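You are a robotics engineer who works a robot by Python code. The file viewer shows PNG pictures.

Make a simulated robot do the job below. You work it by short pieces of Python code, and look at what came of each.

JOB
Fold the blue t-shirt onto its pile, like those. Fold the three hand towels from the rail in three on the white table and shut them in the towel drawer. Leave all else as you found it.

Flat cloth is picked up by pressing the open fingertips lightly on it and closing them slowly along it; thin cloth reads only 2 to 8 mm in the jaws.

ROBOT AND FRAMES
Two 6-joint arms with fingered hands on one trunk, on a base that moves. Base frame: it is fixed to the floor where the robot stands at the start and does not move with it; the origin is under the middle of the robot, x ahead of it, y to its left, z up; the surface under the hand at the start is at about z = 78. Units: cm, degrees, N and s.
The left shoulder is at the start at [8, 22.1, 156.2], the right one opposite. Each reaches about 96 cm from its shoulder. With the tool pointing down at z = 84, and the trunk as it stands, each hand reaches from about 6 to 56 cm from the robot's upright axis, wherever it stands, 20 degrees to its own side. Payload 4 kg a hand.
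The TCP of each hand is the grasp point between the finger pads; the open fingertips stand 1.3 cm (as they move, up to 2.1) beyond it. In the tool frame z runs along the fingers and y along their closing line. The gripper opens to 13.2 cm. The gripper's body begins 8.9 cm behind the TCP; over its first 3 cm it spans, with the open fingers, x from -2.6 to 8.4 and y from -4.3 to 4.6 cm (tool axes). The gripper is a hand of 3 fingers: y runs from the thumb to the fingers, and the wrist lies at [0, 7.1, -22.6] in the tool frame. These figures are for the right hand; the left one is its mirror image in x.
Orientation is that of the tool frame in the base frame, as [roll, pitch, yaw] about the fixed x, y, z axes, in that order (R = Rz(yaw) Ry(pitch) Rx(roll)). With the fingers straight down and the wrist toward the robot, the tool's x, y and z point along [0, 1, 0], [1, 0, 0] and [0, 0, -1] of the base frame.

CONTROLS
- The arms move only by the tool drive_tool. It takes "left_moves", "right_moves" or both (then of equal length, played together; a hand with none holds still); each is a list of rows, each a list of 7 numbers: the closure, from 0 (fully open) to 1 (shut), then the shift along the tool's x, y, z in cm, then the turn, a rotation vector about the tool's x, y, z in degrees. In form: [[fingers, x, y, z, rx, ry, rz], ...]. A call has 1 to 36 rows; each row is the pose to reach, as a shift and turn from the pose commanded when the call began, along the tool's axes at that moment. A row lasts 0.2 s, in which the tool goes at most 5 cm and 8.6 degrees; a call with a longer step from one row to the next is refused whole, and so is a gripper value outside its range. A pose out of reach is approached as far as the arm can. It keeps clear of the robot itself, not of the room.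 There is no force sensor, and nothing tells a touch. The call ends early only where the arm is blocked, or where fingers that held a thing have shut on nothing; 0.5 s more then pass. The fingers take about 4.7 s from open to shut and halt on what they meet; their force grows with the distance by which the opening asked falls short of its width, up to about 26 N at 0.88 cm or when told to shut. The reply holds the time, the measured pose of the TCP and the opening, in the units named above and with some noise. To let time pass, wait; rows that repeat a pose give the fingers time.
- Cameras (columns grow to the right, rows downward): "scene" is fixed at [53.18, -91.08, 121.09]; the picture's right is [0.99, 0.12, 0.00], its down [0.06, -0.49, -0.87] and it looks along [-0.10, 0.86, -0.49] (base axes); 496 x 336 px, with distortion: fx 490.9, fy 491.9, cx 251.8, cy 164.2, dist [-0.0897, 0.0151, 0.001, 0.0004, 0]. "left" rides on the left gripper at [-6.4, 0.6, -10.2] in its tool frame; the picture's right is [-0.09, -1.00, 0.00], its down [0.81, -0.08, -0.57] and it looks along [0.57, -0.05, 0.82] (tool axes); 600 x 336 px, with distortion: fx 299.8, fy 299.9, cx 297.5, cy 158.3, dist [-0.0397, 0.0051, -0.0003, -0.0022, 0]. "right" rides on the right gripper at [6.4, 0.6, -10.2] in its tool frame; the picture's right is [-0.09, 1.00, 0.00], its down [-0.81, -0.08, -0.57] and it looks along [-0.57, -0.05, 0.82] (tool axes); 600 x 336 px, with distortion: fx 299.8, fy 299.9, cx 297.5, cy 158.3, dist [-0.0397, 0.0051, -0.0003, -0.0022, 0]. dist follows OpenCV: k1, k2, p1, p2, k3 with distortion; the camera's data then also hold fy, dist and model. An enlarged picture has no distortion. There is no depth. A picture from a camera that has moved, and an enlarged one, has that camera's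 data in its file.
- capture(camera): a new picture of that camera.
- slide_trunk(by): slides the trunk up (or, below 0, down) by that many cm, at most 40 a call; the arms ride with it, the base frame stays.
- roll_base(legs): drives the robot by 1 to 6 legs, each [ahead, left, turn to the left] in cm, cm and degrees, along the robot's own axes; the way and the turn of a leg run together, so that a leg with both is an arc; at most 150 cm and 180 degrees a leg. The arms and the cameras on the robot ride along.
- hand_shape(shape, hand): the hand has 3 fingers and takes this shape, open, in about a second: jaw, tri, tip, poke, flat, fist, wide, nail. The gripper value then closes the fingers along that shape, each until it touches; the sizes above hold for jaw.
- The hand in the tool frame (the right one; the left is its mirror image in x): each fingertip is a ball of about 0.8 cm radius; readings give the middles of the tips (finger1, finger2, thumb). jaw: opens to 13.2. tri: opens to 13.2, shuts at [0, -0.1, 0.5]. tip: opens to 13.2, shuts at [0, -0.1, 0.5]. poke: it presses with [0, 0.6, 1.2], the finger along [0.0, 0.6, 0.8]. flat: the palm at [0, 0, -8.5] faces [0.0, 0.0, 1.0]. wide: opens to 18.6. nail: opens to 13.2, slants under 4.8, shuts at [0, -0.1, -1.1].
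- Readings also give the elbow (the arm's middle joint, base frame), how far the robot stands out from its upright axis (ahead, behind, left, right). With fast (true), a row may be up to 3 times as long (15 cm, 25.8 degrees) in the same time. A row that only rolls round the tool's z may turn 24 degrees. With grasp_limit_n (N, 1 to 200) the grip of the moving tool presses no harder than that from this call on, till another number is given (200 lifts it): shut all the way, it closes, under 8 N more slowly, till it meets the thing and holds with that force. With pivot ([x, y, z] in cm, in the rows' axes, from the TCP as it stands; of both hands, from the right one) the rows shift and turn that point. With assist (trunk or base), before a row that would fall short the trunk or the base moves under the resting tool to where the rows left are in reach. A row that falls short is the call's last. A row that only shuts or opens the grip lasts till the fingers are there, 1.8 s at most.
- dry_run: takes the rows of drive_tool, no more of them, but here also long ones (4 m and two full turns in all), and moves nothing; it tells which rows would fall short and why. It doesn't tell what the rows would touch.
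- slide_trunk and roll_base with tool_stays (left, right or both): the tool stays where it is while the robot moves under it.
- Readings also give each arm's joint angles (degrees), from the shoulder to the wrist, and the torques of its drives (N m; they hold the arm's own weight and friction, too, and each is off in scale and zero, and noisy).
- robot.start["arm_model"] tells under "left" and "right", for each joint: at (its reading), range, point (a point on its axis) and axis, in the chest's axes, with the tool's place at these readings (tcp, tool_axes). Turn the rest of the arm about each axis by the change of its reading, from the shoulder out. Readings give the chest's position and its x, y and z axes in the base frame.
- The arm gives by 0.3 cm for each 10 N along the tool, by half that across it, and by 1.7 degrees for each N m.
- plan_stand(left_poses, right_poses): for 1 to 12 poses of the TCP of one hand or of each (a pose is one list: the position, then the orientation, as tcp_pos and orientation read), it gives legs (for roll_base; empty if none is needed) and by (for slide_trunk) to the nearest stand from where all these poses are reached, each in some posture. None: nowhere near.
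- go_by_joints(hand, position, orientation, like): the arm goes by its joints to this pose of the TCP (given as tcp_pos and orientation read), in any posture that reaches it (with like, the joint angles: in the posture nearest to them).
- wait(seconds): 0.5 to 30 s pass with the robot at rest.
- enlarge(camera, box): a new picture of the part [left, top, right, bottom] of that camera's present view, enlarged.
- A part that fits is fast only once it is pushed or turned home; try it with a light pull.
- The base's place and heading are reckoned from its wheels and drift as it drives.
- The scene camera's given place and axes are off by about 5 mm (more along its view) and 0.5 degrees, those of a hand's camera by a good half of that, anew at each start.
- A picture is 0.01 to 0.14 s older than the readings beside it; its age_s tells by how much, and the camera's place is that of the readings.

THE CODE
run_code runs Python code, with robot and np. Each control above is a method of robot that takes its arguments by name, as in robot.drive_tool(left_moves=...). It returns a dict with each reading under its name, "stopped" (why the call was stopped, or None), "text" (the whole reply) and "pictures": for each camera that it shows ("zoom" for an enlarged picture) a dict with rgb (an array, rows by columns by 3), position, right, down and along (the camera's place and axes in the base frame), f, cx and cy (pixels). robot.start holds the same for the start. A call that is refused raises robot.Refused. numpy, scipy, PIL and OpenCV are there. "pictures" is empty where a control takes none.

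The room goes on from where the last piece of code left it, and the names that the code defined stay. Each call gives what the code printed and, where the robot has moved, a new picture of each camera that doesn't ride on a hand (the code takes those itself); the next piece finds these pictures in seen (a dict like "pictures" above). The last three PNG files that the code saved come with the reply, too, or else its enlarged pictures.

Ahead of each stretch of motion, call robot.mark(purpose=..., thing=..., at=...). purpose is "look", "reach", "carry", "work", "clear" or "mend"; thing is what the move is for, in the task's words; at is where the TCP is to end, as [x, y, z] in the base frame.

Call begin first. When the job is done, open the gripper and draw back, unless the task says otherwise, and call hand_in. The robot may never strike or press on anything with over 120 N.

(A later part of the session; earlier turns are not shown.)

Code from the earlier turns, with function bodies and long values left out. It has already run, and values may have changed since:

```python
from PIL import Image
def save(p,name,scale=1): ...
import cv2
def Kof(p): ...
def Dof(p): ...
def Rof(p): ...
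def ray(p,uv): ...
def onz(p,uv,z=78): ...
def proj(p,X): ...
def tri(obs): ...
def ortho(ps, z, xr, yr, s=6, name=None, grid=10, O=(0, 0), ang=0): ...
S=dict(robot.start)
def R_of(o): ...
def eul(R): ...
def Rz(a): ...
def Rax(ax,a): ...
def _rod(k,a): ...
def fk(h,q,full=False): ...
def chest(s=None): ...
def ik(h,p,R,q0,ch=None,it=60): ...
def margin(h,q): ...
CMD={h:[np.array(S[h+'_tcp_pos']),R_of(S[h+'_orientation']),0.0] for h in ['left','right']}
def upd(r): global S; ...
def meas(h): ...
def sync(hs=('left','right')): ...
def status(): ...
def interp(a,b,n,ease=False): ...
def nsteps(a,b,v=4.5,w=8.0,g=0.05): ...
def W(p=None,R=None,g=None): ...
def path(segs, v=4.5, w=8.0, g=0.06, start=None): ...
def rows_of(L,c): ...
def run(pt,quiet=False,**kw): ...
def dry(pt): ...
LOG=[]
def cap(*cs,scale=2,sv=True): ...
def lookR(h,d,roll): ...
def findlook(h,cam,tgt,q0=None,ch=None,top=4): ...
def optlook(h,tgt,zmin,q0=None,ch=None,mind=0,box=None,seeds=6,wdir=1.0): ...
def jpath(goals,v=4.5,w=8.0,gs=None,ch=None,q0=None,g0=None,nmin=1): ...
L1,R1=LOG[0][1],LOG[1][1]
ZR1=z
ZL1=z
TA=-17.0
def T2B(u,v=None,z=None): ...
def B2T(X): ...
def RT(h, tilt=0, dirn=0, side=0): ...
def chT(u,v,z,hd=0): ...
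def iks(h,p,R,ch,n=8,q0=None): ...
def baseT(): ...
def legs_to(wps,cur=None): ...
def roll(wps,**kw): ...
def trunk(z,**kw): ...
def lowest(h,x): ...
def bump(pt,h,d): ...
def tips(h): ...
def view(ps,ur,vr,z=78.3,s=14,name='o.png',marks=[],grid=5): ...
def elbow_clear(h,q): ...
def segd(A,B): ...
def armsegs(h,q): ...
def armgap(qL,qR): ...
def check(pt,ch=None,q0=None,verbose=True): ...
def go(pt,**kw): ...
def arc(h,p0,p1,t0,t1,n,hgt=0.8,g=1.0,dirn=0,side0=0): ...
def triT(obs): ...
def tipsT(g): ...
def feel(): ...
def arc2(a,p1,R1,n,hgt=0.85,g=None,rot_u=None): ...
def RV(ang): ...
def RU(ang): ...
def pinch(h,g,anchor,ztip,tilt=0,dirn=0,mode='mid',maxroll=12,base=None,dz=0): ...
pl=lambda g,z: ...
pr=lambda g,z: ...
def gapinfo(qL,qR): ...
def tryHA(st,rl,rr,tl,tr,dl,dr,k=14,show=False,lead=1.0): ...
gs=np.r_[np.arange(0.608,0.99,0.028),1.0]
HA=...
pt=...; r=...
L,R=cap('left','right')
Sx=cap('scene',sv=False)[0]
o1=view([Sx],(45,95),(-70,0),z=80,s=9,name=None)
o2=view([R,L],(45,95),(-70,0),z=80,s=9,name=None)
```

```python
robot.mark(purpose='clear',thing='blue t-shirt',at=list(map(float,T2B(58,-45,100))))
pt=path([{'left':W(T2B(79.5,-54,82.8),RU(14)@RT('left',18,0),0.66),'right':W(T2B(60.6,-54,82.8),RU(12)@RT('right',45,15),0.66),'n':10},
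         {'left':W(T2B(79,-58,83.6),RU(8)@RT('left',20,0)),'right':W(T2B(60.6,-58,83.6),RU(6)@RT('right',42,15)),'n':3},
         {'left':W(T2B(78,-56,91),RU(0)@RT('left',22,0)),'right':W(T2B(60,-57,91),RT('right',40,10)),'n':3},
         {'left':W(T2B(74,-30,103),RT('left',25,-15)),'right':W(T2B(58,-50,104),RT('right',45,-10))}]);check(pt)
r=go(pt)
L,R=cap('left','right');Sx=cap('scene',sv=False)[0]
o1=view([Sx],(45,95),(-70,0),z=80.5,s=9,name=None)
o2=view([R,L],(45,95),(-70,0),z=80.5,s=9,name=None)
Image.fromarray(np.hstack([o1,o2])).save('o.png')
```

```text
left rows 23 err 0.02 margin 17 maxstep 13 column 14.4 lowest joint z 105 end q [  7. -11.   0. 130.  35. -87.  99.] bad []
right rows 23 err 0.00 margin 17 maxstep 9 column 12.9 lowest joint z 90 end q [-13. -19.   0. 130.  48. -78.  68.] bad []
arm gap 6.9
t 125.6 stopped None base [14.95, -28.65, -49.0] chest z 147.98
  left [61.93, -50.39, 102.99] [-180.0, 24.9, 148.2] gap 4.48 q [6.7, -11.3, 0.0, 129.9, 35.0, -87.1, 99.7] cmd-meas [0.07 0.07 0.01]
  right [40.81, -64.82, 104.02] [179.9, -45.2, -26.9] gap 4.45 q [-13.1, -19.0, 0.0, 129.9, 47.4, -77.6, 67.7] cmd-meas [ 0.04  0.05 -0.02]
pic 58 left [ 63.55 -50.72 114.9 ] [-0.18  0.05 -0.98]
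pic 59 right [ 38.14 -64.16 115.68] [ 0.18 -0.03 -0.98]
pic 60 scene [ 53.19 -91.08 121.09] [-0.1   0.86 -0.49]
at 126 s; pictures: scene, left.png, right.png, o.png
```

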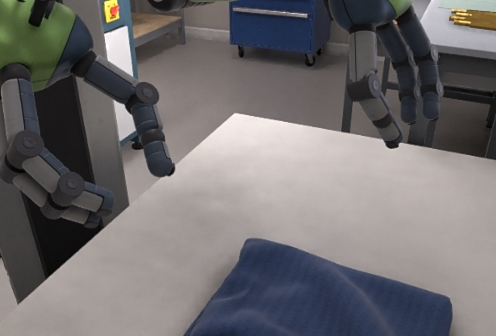

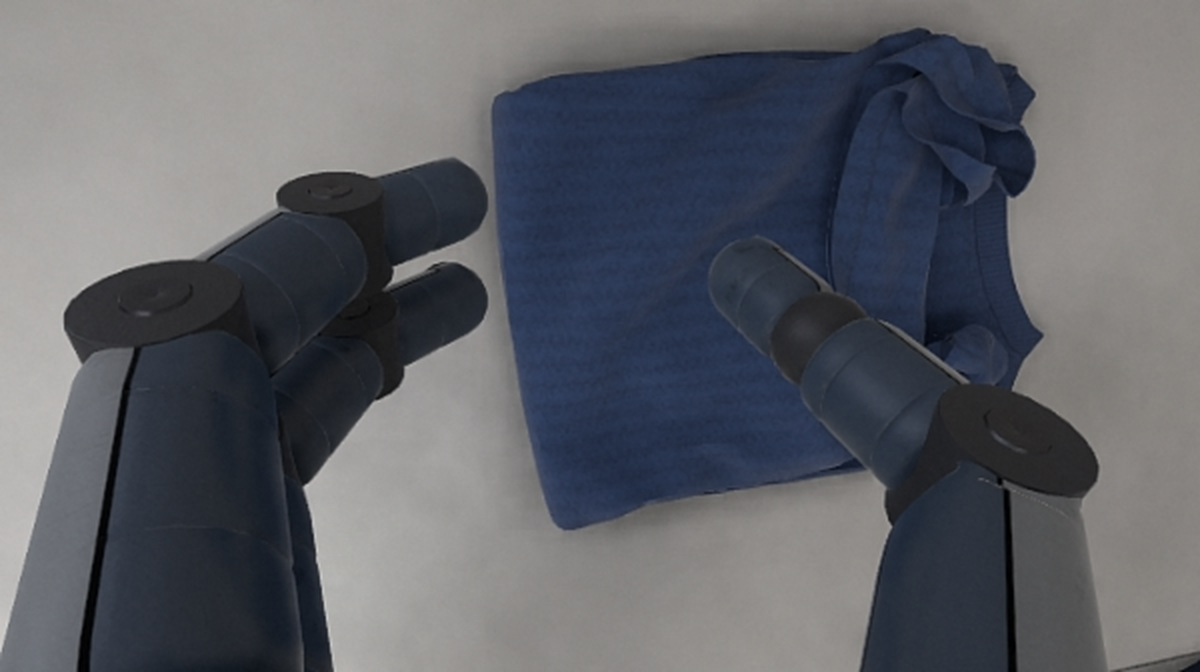

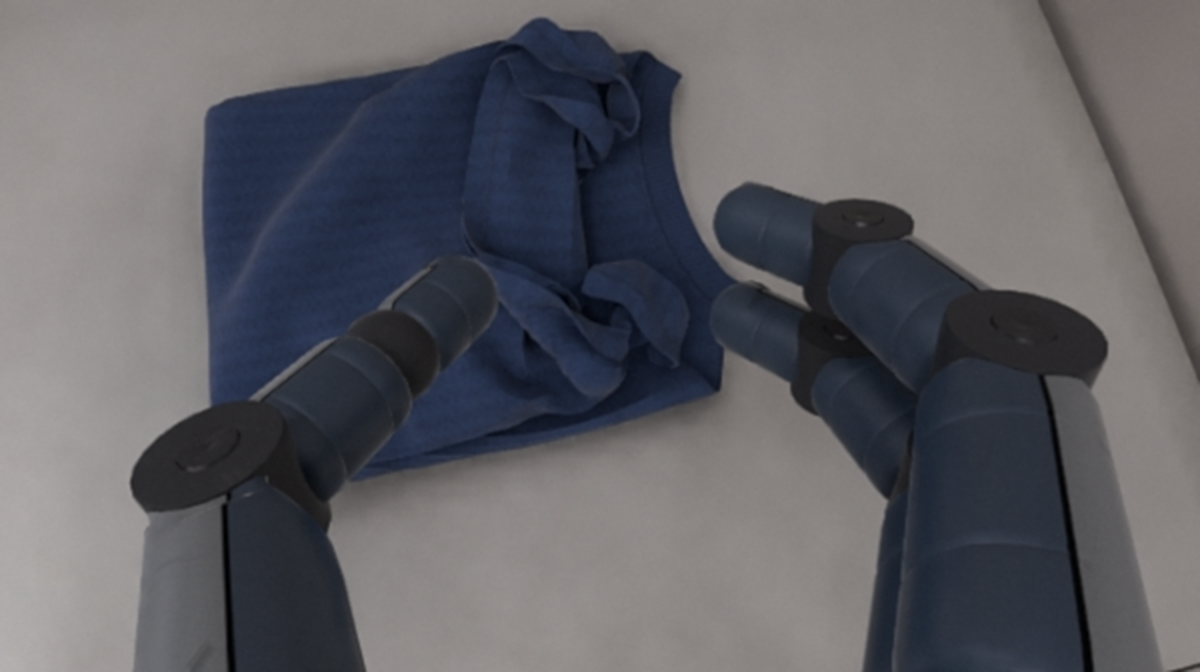

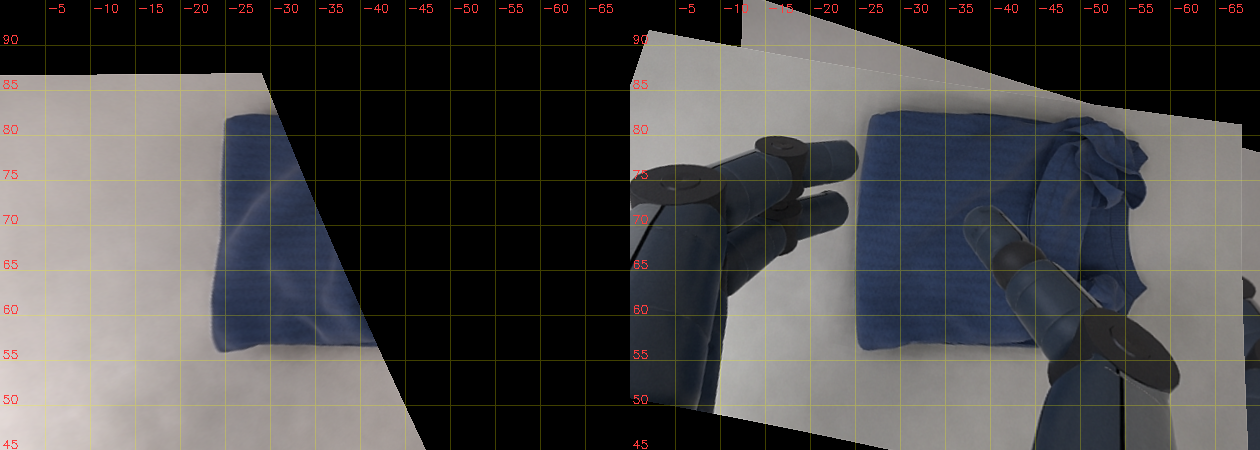

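```python
def sweep(ps,ur,vr,zs,s=6,win=13):
    best=None
    for z in zs:
        ims=[cv2.cvtColor(ortho([p],z,ur,vr,s,None,grid=0,ang=TA),cv2.COLOR_RGB2GRAY).astype(np.float32) for p in ps]
        ims=[cv2.GaussianBlur(i,(0,0),0.8) for i in ims]
        f=lambda x:cv2.GaussianBlur(x,(0,0),win/3)
        m=[f(i) for i in ims];va=[f(i*i)-k*k+1.0 for i,k in zip(ims,m)]
        n=(f(ims[0]*ims[1])-m[0]*m[1])/np.sqrt(va[0]*va[1])
        if best is None: best=n;Z=np.full(n.shape,z)
        else: k=n>best;best[k]=n[k];Z[k]=z
    return Z,best
L6,R6=L,R
Z,q=sweep([L6,R6],(52,88),(-63,-20),np.arange(78,88,0.2))
for i in range(0,Z.shape[0],12): print('%3.0f'%(88-i/6),' '.join('%4.1f'%(Z[i,j]-78) if q[i,j]>0.55 else '   .' for j in range(0,Z.shape[1],12)))
print('   ',' '.join('%4.0f'%(-20-j/6) for j in range(0,Z.shape[1],12)))
print(triT([(L6,[247,50]),(R6,[103.5,55])]),triT([(L6,[521.5,168]),(R6,[372,142])]),triT([(L6,[518,47]),(R6,[341,38])]))
```

```text
88  7.2    .    .    .    .    .    .    .    .    .    .    .    .    .    .    .    .    .    .    .    .    .
 86  8.4  7.6  7.0  9.8  9.8  9.6  9.0  8.4  7.6  7.0  6.4  5.6  4.8  4.2  3.6  2.8  2.2  1.4  0.8    .    .    .
 84  0.0    .  0.0  0.8  9.8  9.4  8.8  8.2  7.6  6.8  6.2  5.6  4.8  4.2  3.6  3.0  2.2  1.6  1.0  0.4  0.0  0.0
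 82    .    .  0.0  1.6  2.2  2.0  1.6  1.4  1.2  0.6  0.2  0.4  1.2  1.8  1.8  2.6  2.2  0.6  1.0  0.4  0.0  0.0
 80    .    .    .  1.4  1.6  2.4    .    .    .    .    .    .    .    .    .    .  2.8  2.6  2.0  0.8  0.0    .
 78    .    .    .  1.6  1.6  5.2    .    .    .    .    .    .  3.8  3.8    .    .    .    .    .  2.0  0.0  5.6
 76    .    .    .  1.6  3.6    .    .    .  5.0    .    .  5.8  3.8  3.8  4.8    .    .    .    .  0.4  0.0  0.8
 74    .    .    .  1.2  3.6    .    .    .    .    .  7.8  6.0  3.8  3.8  5.6  6.0  5.4    .  2.4  2.0  0.8  0.6
 72    .    .    .  1.2    .  3.0    .    .    .    .    .  3.8  4.0    .  7.4  3.4    .    .  2.0  2.2  1.8    .
 70    .    .    .  1.2  2.8  8.2  3.4  4.8    .    .    .    .    .    .  7.8  3.0    .    .  0.4  0.4    .    .
 68    .    .  1.2  1.4    .  4.6    .    .    .    .    .    .    .  3.4    .  2.8  2.6    .  0.4  0.4  3.8    .
 66    .  0.0  1.4  1.6  2.8  3.0    .  2.6    .    .    .    .    .    .    .  2.6  8.6    .  0.6  5.4  4.8  4.2
 64  2.6  6.6  1.6  1.8  5.4    .    .    .    .    .    .    .    .    .    .    .  4.6    .  1.0    .    .  1.8
 62    .  9.8  9.8  9.8    .    .    .    .    .    .    .    .    .  0.4    .  5.6    .    .  1.6    .    .    .
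 60  2.6  8.2    .    .    .    .    .    .    .    .  7.8  9.0    .  0.6  0.2    .    .    .  1.6    .    .    .
 58  7.8  9.4  7.8  9.8    .    .    .    .  4.6    .  8.6    .  6.6    .    .  1.6    .  9.2    .    .    .    .
 56  8.6  9.4    .  9.0  9.8  0.0  0.2  0.4  0.6  0.6  0.6  0.8  1.4  1.0  4.6  3.6  3.0  8.8    .    .    .    .
 54  8.0  8.4  4.4  4.8    .    .  0.0  0.4  0.6  0.6  0.6  0.6  0.4  0.0    .  2.6  1.4  6.6    .    .    .  8.4
     -20  -22  -24  -26  -28  -30  -32  -34  -36  -38  -40  -42  -44  -46  -48  -50  -52  -54  -56  -58  -60  -62
(array([ 82.27, -26.95,  80.01]), array([0.24, 0.24])) (array([ 61.96, -59.26,  78.07]), array([0.12, 0.12])) (array([ 77.39, -59.53,  77.75]), array([0.29, 0.29]))
at 126 s; pictures: none, as the robot has not moved
```

```python
def onv(p,uv,v):
    d=B2T(ray(p,uv));o=B2T(p['position']);return o+d*((v-o[1])/d[:,1])[:,None]
def onu(p,uv,u):
    d=B2T(ray(p,uv));o=B2T(p['position']);return o+d*((u-o[0])/d[:,0])[:,None]
print('bracket',onv(ZR1,[[434,261]],-84.3))
for v in (-76,-74,-72): print(v,'rail end',onv(ZR1,[[412,288],[413,325]],v).round(1).tolist(),'towel bottom',onv(ZR1,[[299,243]],v+1).round(1))
print('pile collar pts',triT([(ZL1,[387,68]),(ZR1,[275,65])]),triT([(ZL1,[362,146]),(ZR1,[191,130])]))
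print('pile shoulder',triT([(ZL1,[425,46]),(ZR1,[313,64])]),triT([(ZL1,[384,197]),(ZR1,[164,191])]))
print('pile corner',triT([(ZL1,[577,304]),(ZR1,[221,320])]),'lower collar',triT([(ZL1,[346,148]),(ZR1,[182,117])]),triT([(ZL1,[373,75]),(ZR1,[265,58])]))
print('wing end',triT([(ZL1,[583,331]),(ZR1,[208,331])]))
print(B2T(onz(ZR1,[[336,198],[221,320]],82)))
o1=ortho([LOG[28][1],LOG[33][1],LOG[24][1],L1],0,(-150,40),(-100,120),3.5,None,grid=10,ang=TA)
o2=ortho([LOG[42][1],LOG[38][1],LOG[3][1]],0,(-150,40),(-100,120),3.5,None,grid=10,ang=TA)
Image.fromarray(np.hstack([o1,o2])).save('o.png')
```

```text
bracket [[ -8.86 -84.3   98.81]]
-76 rail end [[-4.7, -76.0, 99.8], [-15.6, -76.0, 99.9]] towel bottom [[-14.8 -75.   74.8]]
-74 rail end [[-0.6, -74.0, 101.2], [-10.9, -74.0, 101.2]] towel bottom [[-10.  -73.   77.4]]
-72 rail end [[3.6, -72.0, 102.5], [-6.3, -72.0, 102.6]] towel bottom [[ -5.3 -71.   80. ]]
pile collar pts (array([ 34.27, -72.11,  80.97]), array([0.04, 0.04])) (array([ 33.73, -57.6 ,  80.67]), array([0.09, 0.09]))
pile shoulder (array([ 30.79, -78.24,  82.13]), array([0.1, 0.1])) (array([ 28.9 , -51.61,  81.26]), array([0.05, 0.05]))
pile corner (array([ -0.46, -52.55,  82.07]), array([0.1, 0.1])) lower collar (array([ 34.54, -57.93,  78.72]), array([0.09, 0.09])) (array([ 34.63, -72.13,  79.01]), array([0.01, 0.01]))
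wing end (array([ -4.54, -51.15,  79.8 ]), array([0.4, 0.4]))
[[ -0.37 -79.43  82.  ]
 [ -0.41 -52.52  82.  ]]
at 126 s; pictures: o.png
```

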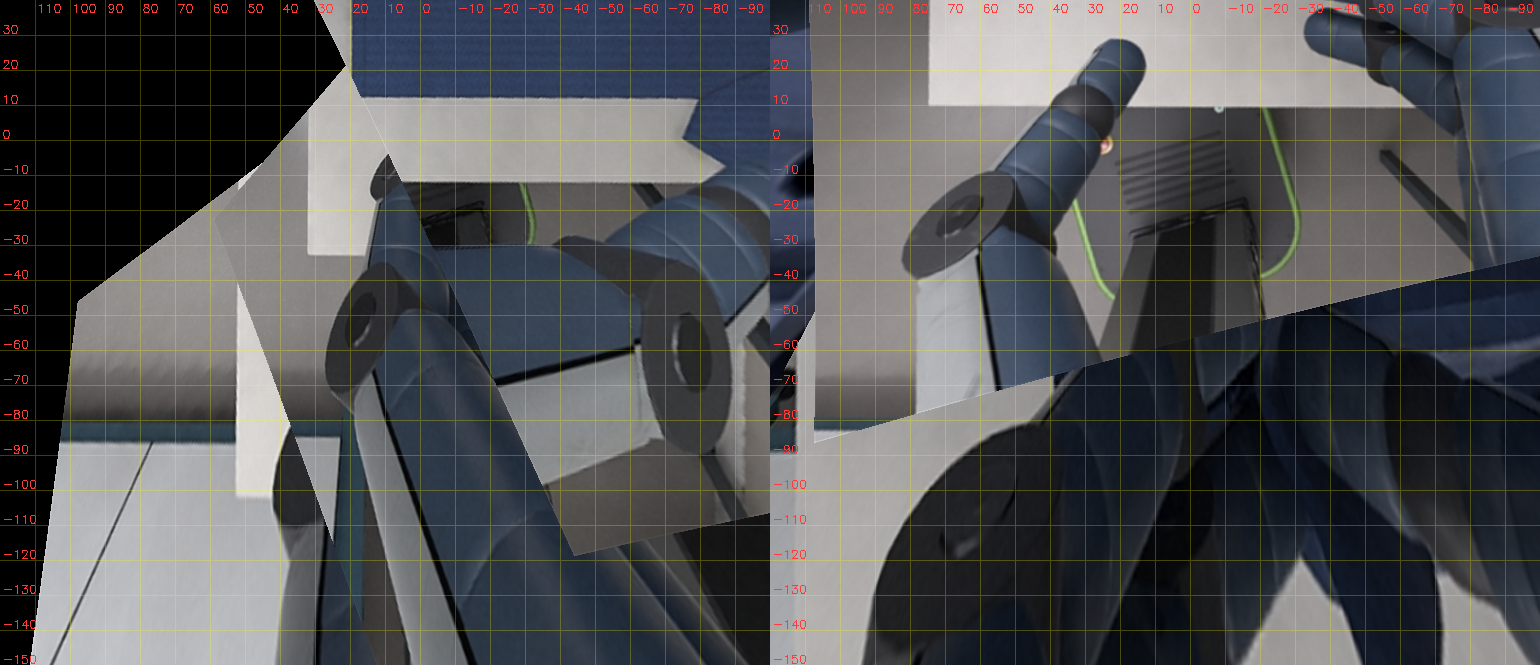

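```python
FL=(59.6,-30.0);FR=(79.2,-31.0)
def fl(g,zo=78.85,zi=80.0): return pinch('left',g,FL,zo,26,0,'thumb',maxroll=24,dz=zi-zo)
def fr(g,zo=78.85,zi=80.0): return pinch('right',g,FR,zo,30,0,'fingers',maxroll=24,dz=zo-zi)
def solve2(a,b,ch,q=None,tag=''):
    q=q or {'left':np.array(S['left_joint angles']),'right':np.array(S['right_joint angles'])}
    ql,el=ik('left',a[0],a[1],q['left'],ch,100);qr,er=ik('right',b[0],b[1],q['right'],ch,100)
    print(tag,ql.round(0),'%.1f'%el,'col %.0f'%elbow_clear('left',ql),qr.round(0),'%.1f'%er,'col %.0f'%elbow_clear('right',qr),gapinfo(ql,qr))
    return {'left':ql,'right':qr}
for st in [(22.7,-23,148,-32),(22.7,-23,143,-32),(22.7,-23,139,-32)]:
    for g in (0.56,0.88): q=solve2(fl(g),fr(g),chT(*st),None,str(st))
def pair(c,ang,lean=0,tilt=(26,30),half=9.8,g=1.0):
    # c: centre in table frame; ang: turn of the pair from its pick-up pose; lean>0 swings the fingers toward the pick-up's +v
    out={}
    Q=Rz(ang)
    for h,s,t in (('left',-1,tilt[0]),('right',1,tilt[1])):
        l=lean[h=='right'] if np.ndim(lean) else lean
        out[h]=[T2B(np.array(c,float)+Q@np.array([s*half,0,0])),Q@RU(l)@RT(h,t,0),g]
    return out
def show(c,ang,st,q,**k):
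    p=pair(c,ang,**k);return solve2(p['left'],p['right'],chT(*st),q,str((c,ang)))
st=(22.7,-23,141,-32)
q=show((69.4,-29.5,80),0,st,q,lean=(-18,-8))
q=show((69.4,-31,88),0,st,q,lean=(-10,-5))
st=(22.7,-23,158,-32)
q=show((69.4,-31,105),0,st,q,lean=(-10,-5))
q=show((68,-42,112),-15,st,q,lean=0)
q=show((64,-50,118),-45,st,q,lean=10)
q=show((62,-58,119),-70,st,q,lean=10)
q=show((60,-63,119),-90,st,q,lean=10)
st=(-8,-18,158,-35)
q=show((38,-65.3,116),-90,st,q,lean=10)
for cz in (158,146):
  st=(-8,-18,cz,-35)
  q=show((36,-65.3,113),-90,st,q,lean=10)
  q=show((15,-65.3,103),-90,st,q,lean=25)
  q2=show((2.5,-65.3,84),-90,st,q,lean=(50,35))
```

```text
(22.7, -23, 148, -32) [-14. -35.   0. 105.  33. -25. 103.] 0.0 col 13 [-51.  32.   0.  33.  32. -37.  74.] 0.0 col 17 (np.float64(2.7), 'cam', 'hand')
(22.7, -23, 148, -32) [-15. -34.   0. 103.  45. -21.  94.] 0.0 col 13 [-52.  35.   0.  28.  17. -36.  83.] 0.0 col 17 (np.float64(2.3), 'cam', 'hand')
(22.7, -23, 143, -32) [-14. -38.   0. 115.  27. -31. 111.] 0.0 col 13 [-51.  26.   0.  53.  25. -49.  83.] 0.0 col 17 (np.float64(2.7), 'cam', 'hand')
(22.7, -23, 143, -32) [-15. -37.   0. 113.  35. -27. 106.] 0.0 col 13 [-52.  28.   0.  50.  13. -50.  88.] 0.0 col 17 (np.float64(2.3), 'cam', 'hand')
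(22.7, -23, 139, -32) [-14. -40.   0. 123.  23. -36. 115.] 0.0 col 13 [-51.  24.   0.  63.  22. -56.  87.] 0.0 col 17 (np.float64(2.7), 'cam', 'hand')
(22.7, -23, 139, -32) [-15. -39.   0. 121.  29. -32. 112.] 0.0 col 13 [-52.  25.   0.  61.  11. -58.  90.] 0.0 col 17 (np.float64(2.3), 'cam', 'hand')
((69.4, -29.5, 80), 0) [-10. -39.   0. 114.  58. -27.  84.] 0.0 col 12 [-46.  23.   0.  60.  33. -54.  78.] 0.0 col 17 (np.float64(4.3), 'cam', 'hand')
((69.4, -31, 88), 0) [-22. -37.   0. 130.  16. -39. 129.] 0.0 col 15 [-43.  21.   0.  77.  33. -67.  84.] 0.0 col 17 (np.float64(3.7), 'hand', 'fore')
((69.4, -31, 105), 0) [-22. -37.   0. 130.  16. -39. 129.] 0.0 col 15 [-43.  21.   0.  77.  33. -67.  84.] 0.0 col 17 (np.float64(3.7), 'hand', 'fore')
((68, -42, 112), -15) [-33. -20.   0. 135.   9. -69. 131.] 0.0 col 16 [-29.  16.   0.  95.  34. -76.  93.] 0.0 col 17 (np.float64(1.6), 'hand', 'fore')
((64, -50, 118), -45) [-33.  -8.   0. 137.  22. -97. 108.] 0.0 col 17 [-17.   7.   0. 115.  29. -71. 115.] 0.0 col 17 (np.float64(3.3), 'cam', 'hand')
((62, -58, 119), -70) [ -27.    3.    0.  127.   37. -110.   87.] 0.0 col 17 [-10.   4.   0. 120.  14. -68. 131.] 0.0 col 17 (np.float64(3.3), 'cam', 'hand')
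((60, -63, 119), -90) [ -25.   12.    0.  115.   44. -115.   71.] 2.0 col 17 [ -6.   2.   0. 122.  -1. -67. 146.] 0.0 col 17 (np.float64(2.8), 'cam', 'hand')
((38, -65.3, 116), -90) [ -18.   24.    0.   93.   42. -113.   60.] 0.0 col 17 [ -6.  18.   0.  96.   2. -57. 143.] 0.0 col 17 (np.float64(3.3), 'cam', 'hand')
((36, -65.3, 113), -90) [ -20.   21.    0.   92.   40. -109.   59.] 0.0 col 17 [ -5.  14.   0.  97.   3. -53. 141.] 0.0 col 17 (np.float64(3.3), 'cam', 'hand')
((15, -65.3, 103), -90) [-53.   4.   0.  98.  18. -83.  74.] 0.0 col 17 [ 22. -17.   0. 107.  57. -39.  89.] 0.0 col 10 (np.float64(3.3), 'cam', 'hand')
((2.5, -65.3, 84), -90) [-81.  27.   0.  24. -23. -39. 113.] 0.0 col 16 [ 56.  -8.   0.  59.  96. -66.  27.] 0.0 col 16 (np.float64(-0.8), 'fore', 'fore')
((36, -65.3, 113), -90) [ -20.   29.    0.  102.   46. -115.   72.] 3.6 col 17 [ -5.  21.   0. 108.   2. -72. 142.] 0.0 col 17 (np.float64(2.6), 'cam', 'hand')
((15, -65.3, 103), -90) [ -53.    9.    0.  112.   18. -101.   80.] 0.0 col 17 [ 22. -15.   0. 126.  41. -52. 111.] 0.0 col 11 (np.float64(3.3), 'cam', 'hand')
((2.5, -65.3, 84), -90) [-81.  12.   0.  71. -15. -69. 101.] 0.0 col 16 [ 56. -19.   0.  93.  86. -66.  52.] 0.0 col 10 (np.float64(-4.7), 'fore', 'fore')
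at 126 s; pictures: none, as the robot has not moved
```

```python
ims=[]
for k in (0,3,24,25,28,34):
    o=ortho([LOG[k][1]],0,(-100,10),(-90,50),2.8,None,grid=10,ang=TA);cv2.putText(o,str(k),(30,40),0,0.8,(0,255,0),2);ims.append(o)
Image.fromarray(np.vstack([np.hstack(ims[:3]),np.hstack(ims[3:])])).save('o.png')
for st in [(-22,-22,158,-35),(-22,-24,152,-25)]:
  print(st)
  q=show((38,-65.3,116),-90,st,q,lean=(22,15))
  q=show((15,-65.3,103),-90,st,q,lean=(30,25))
  q2=show((2.5,-65.3,84),-90,st,q,lean=(45,35))
  q2=show((-3,-65.3,84),-90,st,q,lean=(45,35))
p=pair((2.5,-65.3,84),-90,lean=(45,35))['right'];print('right wrist',B2T(p[0]+p[1]@[0,7.1,-22.6]),'cam',B2T(p[0]+p[1]@[8.4,0,-10]))
```

```text
(-22, -22, 158, -35)
((38, -65.3, 116), -90) [  -8.   29.    0.   85.   31. -112.   41.] 0.0 col 17 [-16.  33.   0.  71.  -9. -43. 156.] 0.0 col 17 (np.float64(2.7), 'cam', 'hand')
((15, -65.3, 103), -90) [-34.   2.   0. 100.  19. -88.  56.] 0.0 col 17 [ -2.  -6.   0.  98.  23. -23. 127.] 0.0 col 17 (np.float64(2.8), 'cam', 'hand')
((2.5, -65.3, 84), -90) [-61.   6.   0.  59.  -5. -46.  81.] 0.0 col 17 [ 19.  -7.   0.  58. 128. -40.  14.] 0.0 col 16 (np.float64(2.5), 'cam', 'hand')
((-3, -65.3, 84), -90) [-69.   8.   0.  57.  -9. -47.  92.] 0.0 col 17 [ 31. -11.   0.  62. 115. -48.  21.] 0.0 col 14 (np.float64(2.5), 'cam', 'hand')
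(-22, -24, 152, -25)
((38, -65.3, 116), -90) [ -17.   36.    0.   83.   32. -115.   44.] 1.0 col 17 [ -7.  28.   0.  90.  -8. -56. 155.] 0.0 col 17 (np.float64(2.5), 'cam', 'hand')
((15, -65.3, 103), -90) [-42.   7.   0. 104.  19. -97.  56.] 0.0 col 17 [  8. -13.   0. 115.  17. -32. 134.] 0.0 col 13 (np.float64(2.8), 'cam', 'hand')
((2.5, -65.3, 84), -90) [-67.   3.   0.  74.  -3. -57.  75.] 0.0 col 17 [ 34. -20.   0.  82. 111. -39.  32.] 0.0 col 8 (np.float64(2.5), 'cam', 'hand')
((-3, -65.3, 84), -90) [-75.   4.   0.  73.  -6. -58.  85.] 0.0 col 16 [ 51. -23.   0.  84. 100. -53.  36.] 0.0 col 7 (np.float64(1.4), 'fore', 'fore')
right wrist [-14.54 -63.8   95.96] cam [ -4.88 -77.37  94.53]
at 126 s; pictures: o.png
```

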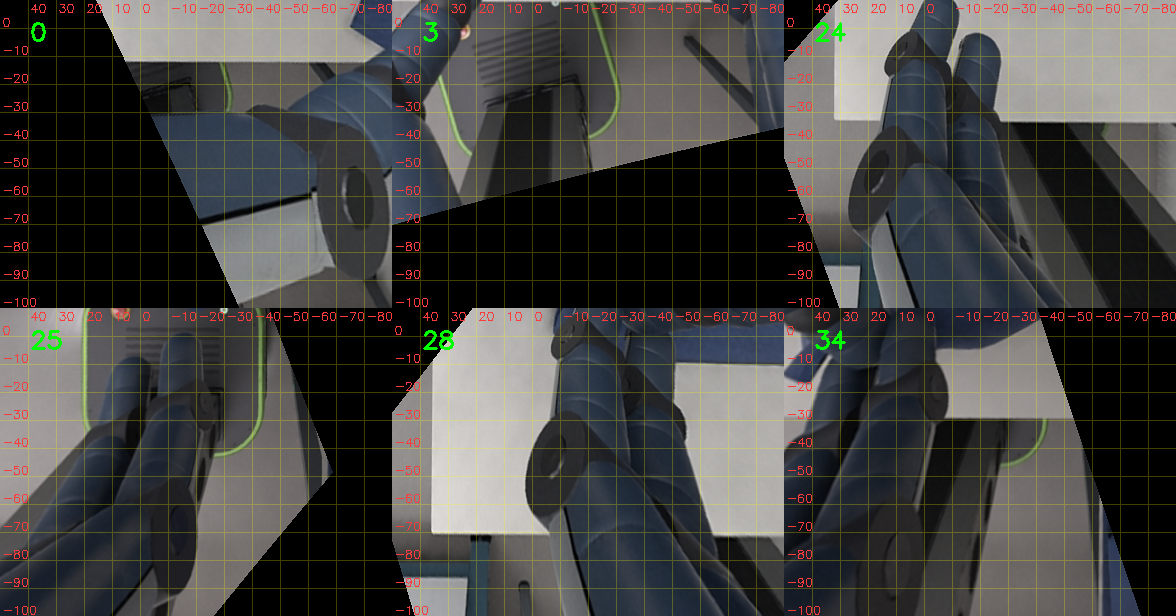

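```python
robot.mark(purpose='reach',thing='blue t-shirt (folded edge)',at=list(map(float,T2B(79.2,-28,86))))
trunk(144)
ha,hb=fl(0.56,84.5,85.65),fr(0.56,84.5,85.65)
pt=path([{'left':W(T2B(63,-23,93),RT('left',26,-6)),'right':W(T2B(72,-46,95),RT('right',36,-5)),'n':5},{'left':ha,'right':hb,'n':7}]);check(pt)
r=go(pt)
L,R=cap('left','right')
o1=view([L],(50,90),(-45,-12),z=79.6,s=14,name=None,marks=B2T(tips('left')));o2=view([R],(50,90),(-45,-12),z=79.6,s=14,name=None,marks=B2T(tips('right')))
Image.fromarray(np.hstack([o1,o2])).save('o.png');feel()
```

```text
t 126.6 stopped None base [14.95, -28.65, -49.0] chest z 144.02
  left [61.94, -50.39, 99.09] [179.9, 24.9, 148.3] gap 4.48 q [6.6, -11.2, 0.0, 130.0, 34.8, -87.2, 99.9] cmd-meas [0. 0. 0.]
  right [40.84, -64.78, 100.09] [179.9, -45.3, -26.9] gap 4.45 q [-13.1, -19.0, 0.0, 130.0, 47.4, -77.5, 67.6] cmd-meas [0. 0. 0.]
left rows 12 err 0.01 margin 11 maxstep 5 column 8.1 lowest joint z 105 end q [-15. -39.   0. 124.  22. -38. 117.] bad []
right rows 12 err 0.00 margin 22 maxstep 8 column 14.4 lowest joint z 106 end q [-50.  24.   0.  64.  22. -58.  87.] bad []
arm gap 2.7
t 130.6 stopped None base [14.95, -28.65, -49.0] chest z 144.02
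  left [49.18, -42.39, 85.6] [-175.6, 25.8, 164.6] gap 5.72 q [-14.5, -40.0, 0.0, 123.8, 22.8, -37.3, 115.1] cmd-meas [-0.   -0.06  0.12]
  right [67.5, -49.11, 85.68] [164.1, -28.7, -8.9] gap 5.72 q [-50.4, 23.9, 0.0, 64.3, 22.4, -58.0, 87.2] cmd-meas [ 0.03 -0.05  0.05]
pic 61 left [ 50.87 -41.46  97.46] [-0.19 -0.07 -0.98]
pic 62 right [ 68.65 -47.11  97.43] [-0.14 -0.15 -0.98]
left tips [[60.72, -22.48, 85.32], [58.62, -22.55, 84.34], [59.57, -30.03, 85.5]] cmd-meas z 0.12 tq [-0.53, -1.92, 0.8, 7.62, 0.15, 0.69, -0.35] ft [[-1.14, 3.7, 0.58], [1.18, 3.68, 0.55], [0.01, -3.85, 0.4]] gap 5.72
right tips [[80.21, -30.62, 86.64], [78.15, -31.04, 85.56], [79.04, -23.51, 84.47]] cmd-meas z 0.05 tq [-1.08, 15.48, 0.13, 7.6, 0.19, 0.43, -0.06] ft [[1.17, 3.53, 0.53], [-1.19, 3.67, 0.51], [-0.01, -3.9, 0.32]] gap 5.72
at 131 s; pictures: scene, left.png, right.png, o.png
```

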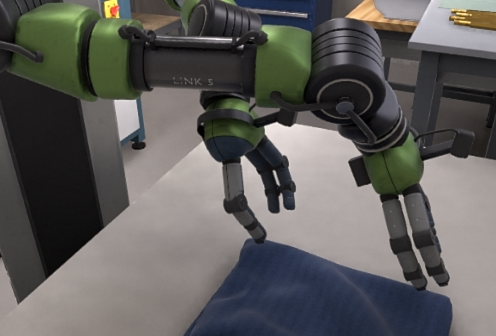

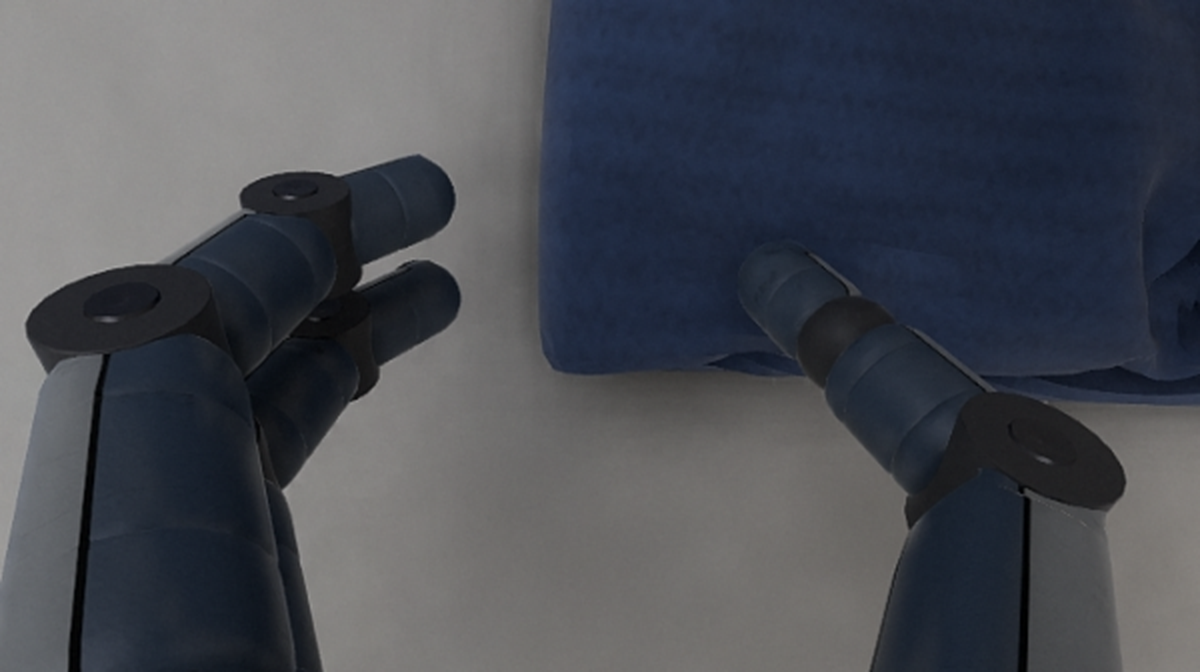

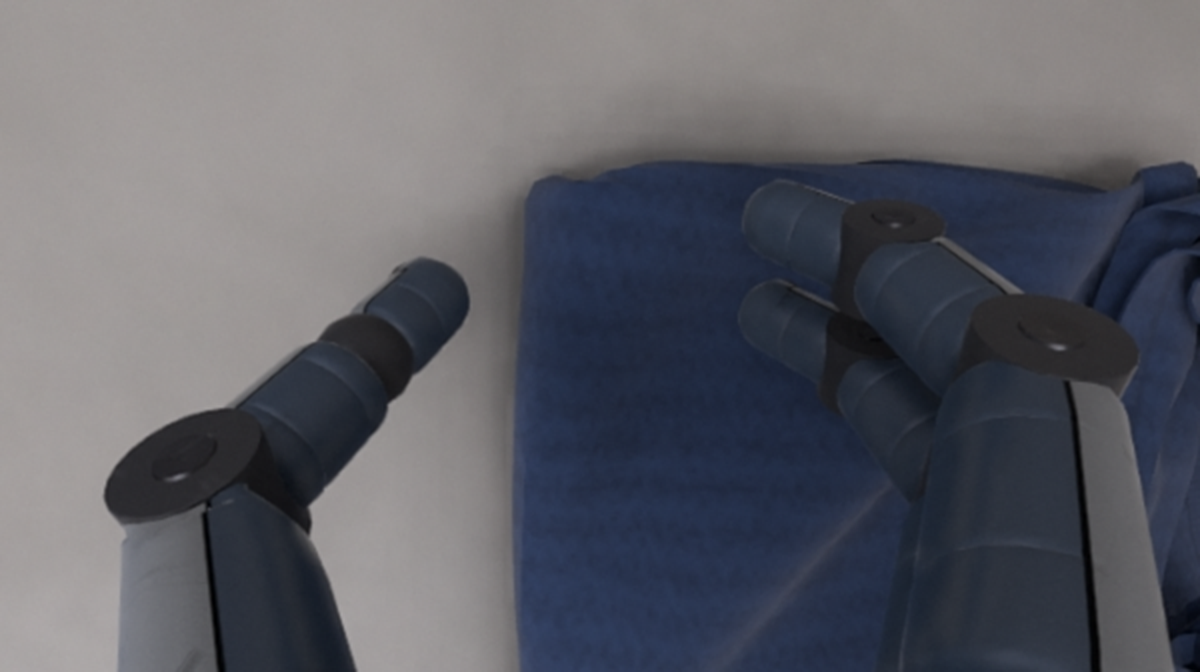

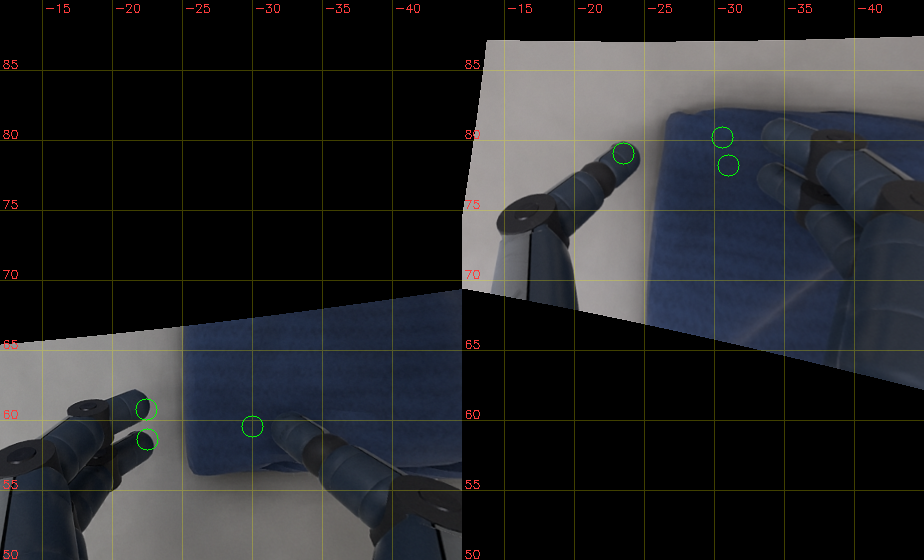

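```python
FL=(59.6,-30.3);FR=(79.0,-31.3)
CMD['left'][0]=CMD['left'][0]-np.array([0,-0.05,0.1]);CMD['right'][0]=CMD['right'][0]-np.array([0,-0.03,0.04])
pt=path([{'left':fl(0.56,80.2,81.3),'right':fr(0.56,80.2,81.3),'n':3},{'left':fl(0.56,78.9,79.9),'right':fr(0.56,78.9,79.9),'n':3}]);check(pt)
r=go(pt);feel()
```

```text
left rows 6 err 0.00 margin 26 maxstep 3 column 13.6 lowest joint z 100 end q [-17. -36.   0. 113.  21. -30. 117.] bad []
right rows 6 err 0.01 margin 49 maxstep 3 column 17.1 lowest joint z 101 end q [-49.  26.   0.  51.  28. -48.  80.] bad []
arm gap 2.5
t 132.4 stopped None base [14.95, -28.65, -49.0] chest z 144.03
  left [49.06, -42.75, 80.21] [-176.8, 26.0, 164.0] gap 5.76 q [-16.7, -36.8, 0.0, 113.4, 22.8, -30.6, 114.5] cmd-meas [ 0.03  0.02 -0.17]
  right [67.2, -49.29, 80.34] [165.6, -28.9, -9.5] gap 5.68 q [-49.7, 25.8, 0.0, 52.1, 27.5, -48.6, 80.5] cmd-meas [ 0.05 -0.09 -0.29]
left tips [[60.72, -22.85, 80.0], [58.61, -22.82, 79.01], [59.55, -30.4, 80.04]] cmd-meas z -0.17 tq [-0.23, -2.34, 0.96, 5.62, 0.32, -0.08, -0.01] ft [[-1.14, 3.7, 0.58], [1.19, 3.77, 0.54], [0.01, -3.85, 0.4]] gap 5.76
right tips [[79.98, -30.9, 81.22], [77.92, -31.3, 80.13], [78.88, -23.94, 79.22]] cmd-meas z -0.29 tq [0.05, 12.61, 0.24, 5.31, 0.11, -0.02, 0.06] ft [[1.17, 3.53, 0.53], [-1.19, 3.67, 0.51], [0.04, -3.71, 0.39]] gap 5.68
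at 133 s; pictures: scene
```

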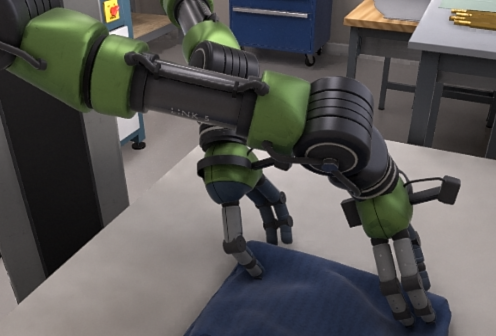

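```python
robot.mark(purpose='work',thing='blue t-shirt (grip the folded edge)',at=list(map(float,T2B(79,-30,80))))
gs=np.r_[np.arange(0.59,0.99,0.03),1.0]
def withg(x,g): x=list(x);x[2]=g;return x
pt={'left':[withg(fl(min(g,0.88),78.78,79.95),g) for g in gs],'right':[withg(fr(min(g,0.88),78.72,79.98),g) for g in gs]};check(pt)
r=go(pt);feel()
L,R=cap('left','right',sv=False);Image.fromarray(np.hstack([L['rgb'],R['rgb']])).save('h.png')
z=robot.enlarge(camera='scene',box=[200,190,470,336])['pictures']['zoom'];save(z,'z1.png',2)
```

```text
left rows 15 err 0.01 margin 30 maxstep 3 column 13.6 lowest joint z 99 end q [-17. -36.   0. 111.  34. -25. 106.] bad []
right rows 15 err 0.02 margin 45 maxstep 3 column 17.1 lowest joint z 100 end q [-51.  28.   0.  47.  14. -48.  86.] bad []
arm gap 2.1
t 137.8 stopped None base [14.95, -28.65, -49.0] chest z 144.02
  left [48.45, -44.67, 80.1] [-169.4, 25.8, 167.2] gap 1.24 q [-16.3, -36.4, 0.0, 111.1, 35.8, -25.2, 104.5] cmd-meas [ 0.02 -0.07 -0.1 ]
  right [66.6, -51.2, 79.94] [152.9, -26.9, -3.6] gap 1.28 q [-51.9, 27.5, 0.0, 48.8, 13.2, -49.0, 87.2] cmd-meas [ 0.04 -0.17 -0.25]
left tips [[60.65, -27.49, 80.04], [58.47, -27.48, 79.07], [59.56, -29.74, 80.1]] cmd-meas z -0.10 tq [-0.09, -1.82, 0.92, 7.12, 0.34, 0.48, -0.27] ft [[-1.17, 1.07, 0.44], [1.2, 1.22, 0.34], [-0.07, -1.17, 0.25]] gap 1.24
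right tips [[79.91, -30.46, 80.67], [77.82, -31.08, 79.64], [78.77, -28.81, 79.58]] cmd-meas z -0.25 tq [0.8, 12.91, 0.18, 4.47, -0.02, -0.04, 0.2] ft [[1.22, 1.19, 0.38], [-1.19, 1.33, 0.38], [0.07, -0.77, 0.1]] gap 1.28
pic 63 left [ 50.42 -42.63  91.79] [-0.21 -0.16 -0.96]
pic 64 right [ 68.34 -47.24  91.09] [-0.19 -0.31 -0.93]
at 138 s; pictures: scene, h.png, z1.png
```

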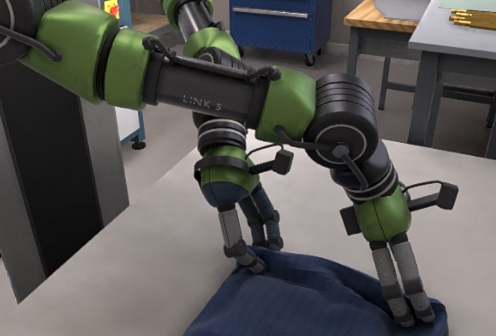

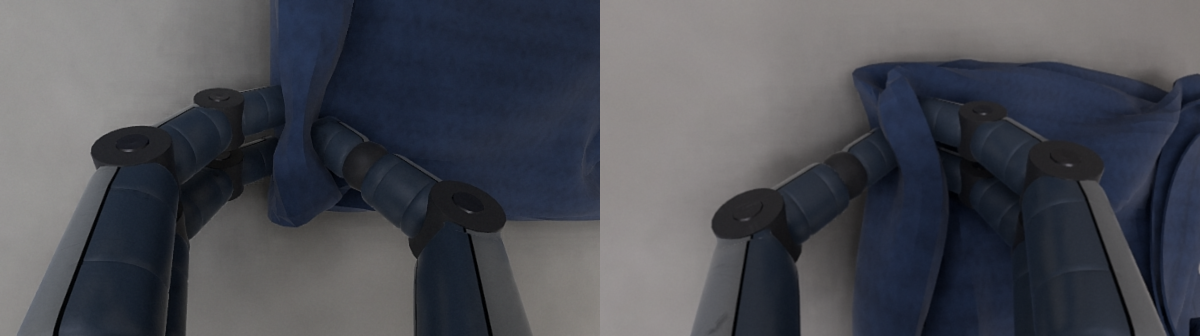

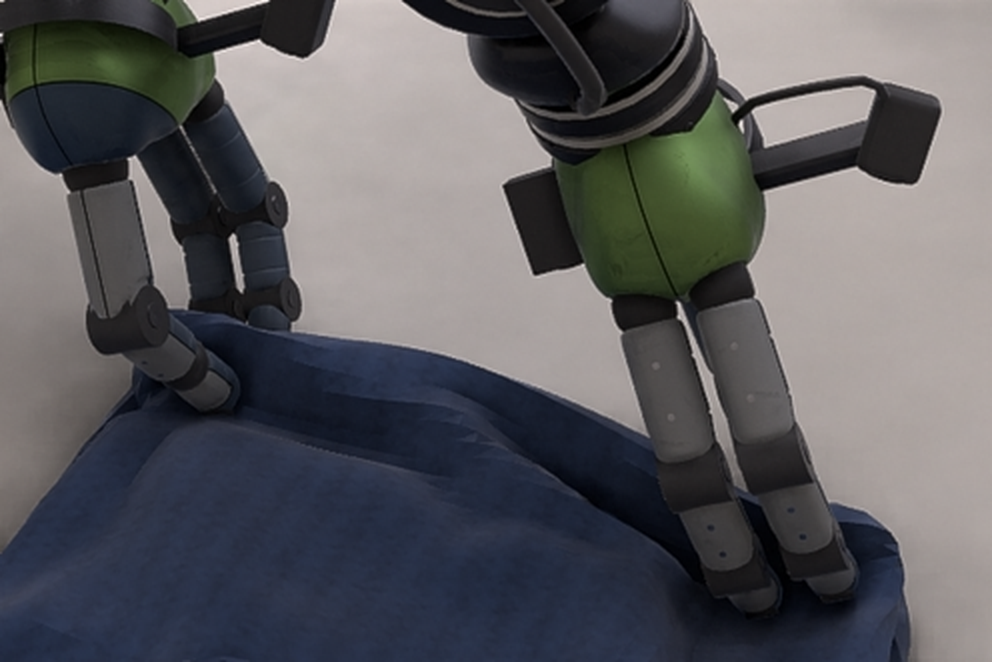

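```python
robot.mark(purpose='carry',thing='blue t-shirt to its pile',at=list(map(float,T2B(2.5,-75,84.5))))
PK=dict(half=9.65,tilt=(27,30))
p=pair((69.2,-31,88),-3,lean=(-10,-12),**PK)
pt=path([dict(p,n=6)]);check(pt);r=go(pt)
if r is not None and not r['stopped']:
    trunk(158)
L,R=cap('left','right',sv=False);Image.fromarray(np.hstack([L['rgb'],R['rgb']])).save('h.png')
```

```text
left rows 6 err 0.00 margin 22 maxstep 4 column 13.8 lowest joint z 100 end q [-19. -37.   0. 125.  24. -36. 117.] bad []
right rows 6 err 0.00 margin 51 maxstep 5 column 17.1 lowest joint z 102 end q [-45.  21.   0.  72.  24. -62.  87.] bad []
arm gap 2.2
t 140.2 stopped None base [14.95, -28.65, -49.0] chest z 144.02
  left [48.05, -46.53, 87.94] [-168.8, 26.7, 164.9] gap 1.18 q [-18.9, -37.9, 0.0, 125.0, 25.5, -35.1, 115.9] cmd-meas [-0.01 -0.05  0.06]
  right [66.16, -53.16, 87.95] [166.6, -29.2, -13.2] gap 1.08 q [-45.8, 20.8, 0.0, 72.7, 24.2, -62.6, 87.7] cmd-meas [ 0.02 -0.02  0.05]
t 142.5 stopped None base [14.95, -28.65, -49.0] chest z 158.01
  left [48.07, -46.56, 101.87] [-168.8, 26.7, 164.9] gap 1.18 q [-18.9, -37.8, 0.0, 124.8, 25.5, -35.1, 115.9] cmd-meas [0. 0. 0.]
  right [66.12, -53.22, 101.83] [166.4, -29.2, -13.2] gap 1.07 q [-45.8, 20.7, 0.0, 72.6, 24.2, -62.5, 87.6] cmd-meas [0. 0. 0.]
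pic 65 left [ 50.02 -44.5  113.59] [-0.21 -0.16 -0.96]
pic 66 right [ 67.22 -51.69 113.71] [-0.14 -0.11 -0.98]
at 143 s; pictures: scene, h.png
```

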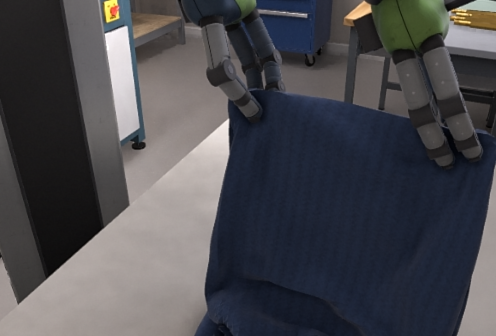

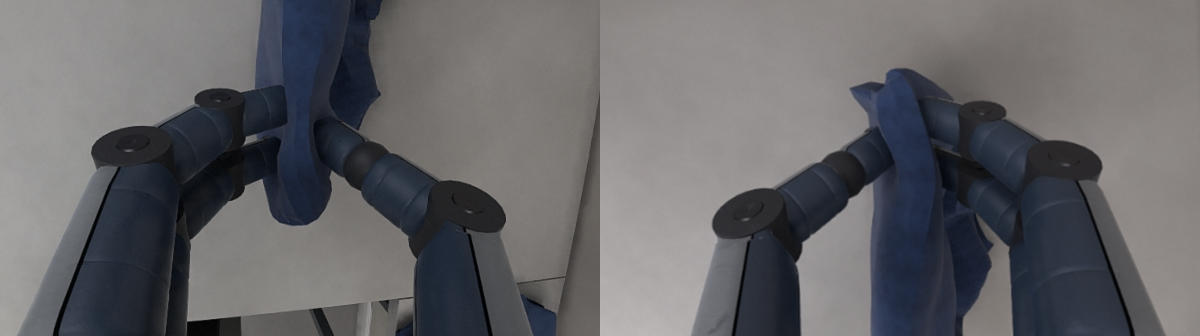

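```python
def pairpath(keys,start,v=3.5,w=6):
    # keys: (centre, ang, leanL, leanR, tiltL, tiltR)
    out={'left':[],'right':[]};cur=np.r_[start[0],start[1:]].astype(float)
    for k in keys:
        tg=np.r_[k[0],k[1:]].astype(float)
        n=int(np.ceil(max(np.linalg.norm(tg[:3]-cur[:3])/v,np.linalg.norm((tg-cur)[[3,4,6]])/w,np.linalg.norm((tg-cur)[[3,5,7]])/w)))
        for i in range(1,n+1):
            x=cur+(tg-cur)*i/n;p=pair(x[:3],x[3],lean=(x[4],x[5]),tilt=(x[6],x[7]),half=9.65)
            for h in out: out[h].append(p[h])
        cur=tg
    return out
K0=((69.2,-31,101.9),-3,-10,-12,27,30)
keys=[((68,-40,114),-12,0,0,27,28),((64,-50,118),-48,14,8,27,28),((59.5,-62,118),-90,24,14,28,30)]
pt=pairpath(keys,K0);check(pt)
r=go(pt)
L,R=cap('left','right')
```

```text
left rows 20 err 0.01 margin 2 maxstep 9 column 14.9 lowest joint z 120 end q [ -31.    7.    0.  121.   29. -113.   63.] bad []
right rows 20 err 0.00 margin 24 maxstep 6 column 17.1 lowest joint z 120 end q [ -6.  -2.   0. 123.  -0. -61. 147.] bad []
arm gap 1.3
t 148.4 stopped None base [14.95, -28.65, -49.0] chest z 158.01
  left [41.48, -67.58, 118.14] [153.5, 25.4, 60.7] gap 1.18 q [-31.1, 6.2, 0.0, 122.0, 28.9, -113.8, 63.1] cmd-meas [ 0.11  0.12 -0.14]
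  right [35.93, -86.03, 118.14] [-164.2, -29.0, -114.7] gap 0.97 q [-6.9, -1.9, 0.0, 124.4, -0.9, -61.8, 146.9] cmd-meas [ 0.02  0.11 -0.14]
pic 67 left [ 37.13 -67.17 129.35] [ 0.37  0.01 -0.93]
pic 68 right [ 32.51 -85.45 129.62] [ 0.3  -0.   -0.95]
at 149 s; pictures: scene, left.png, right.png
```

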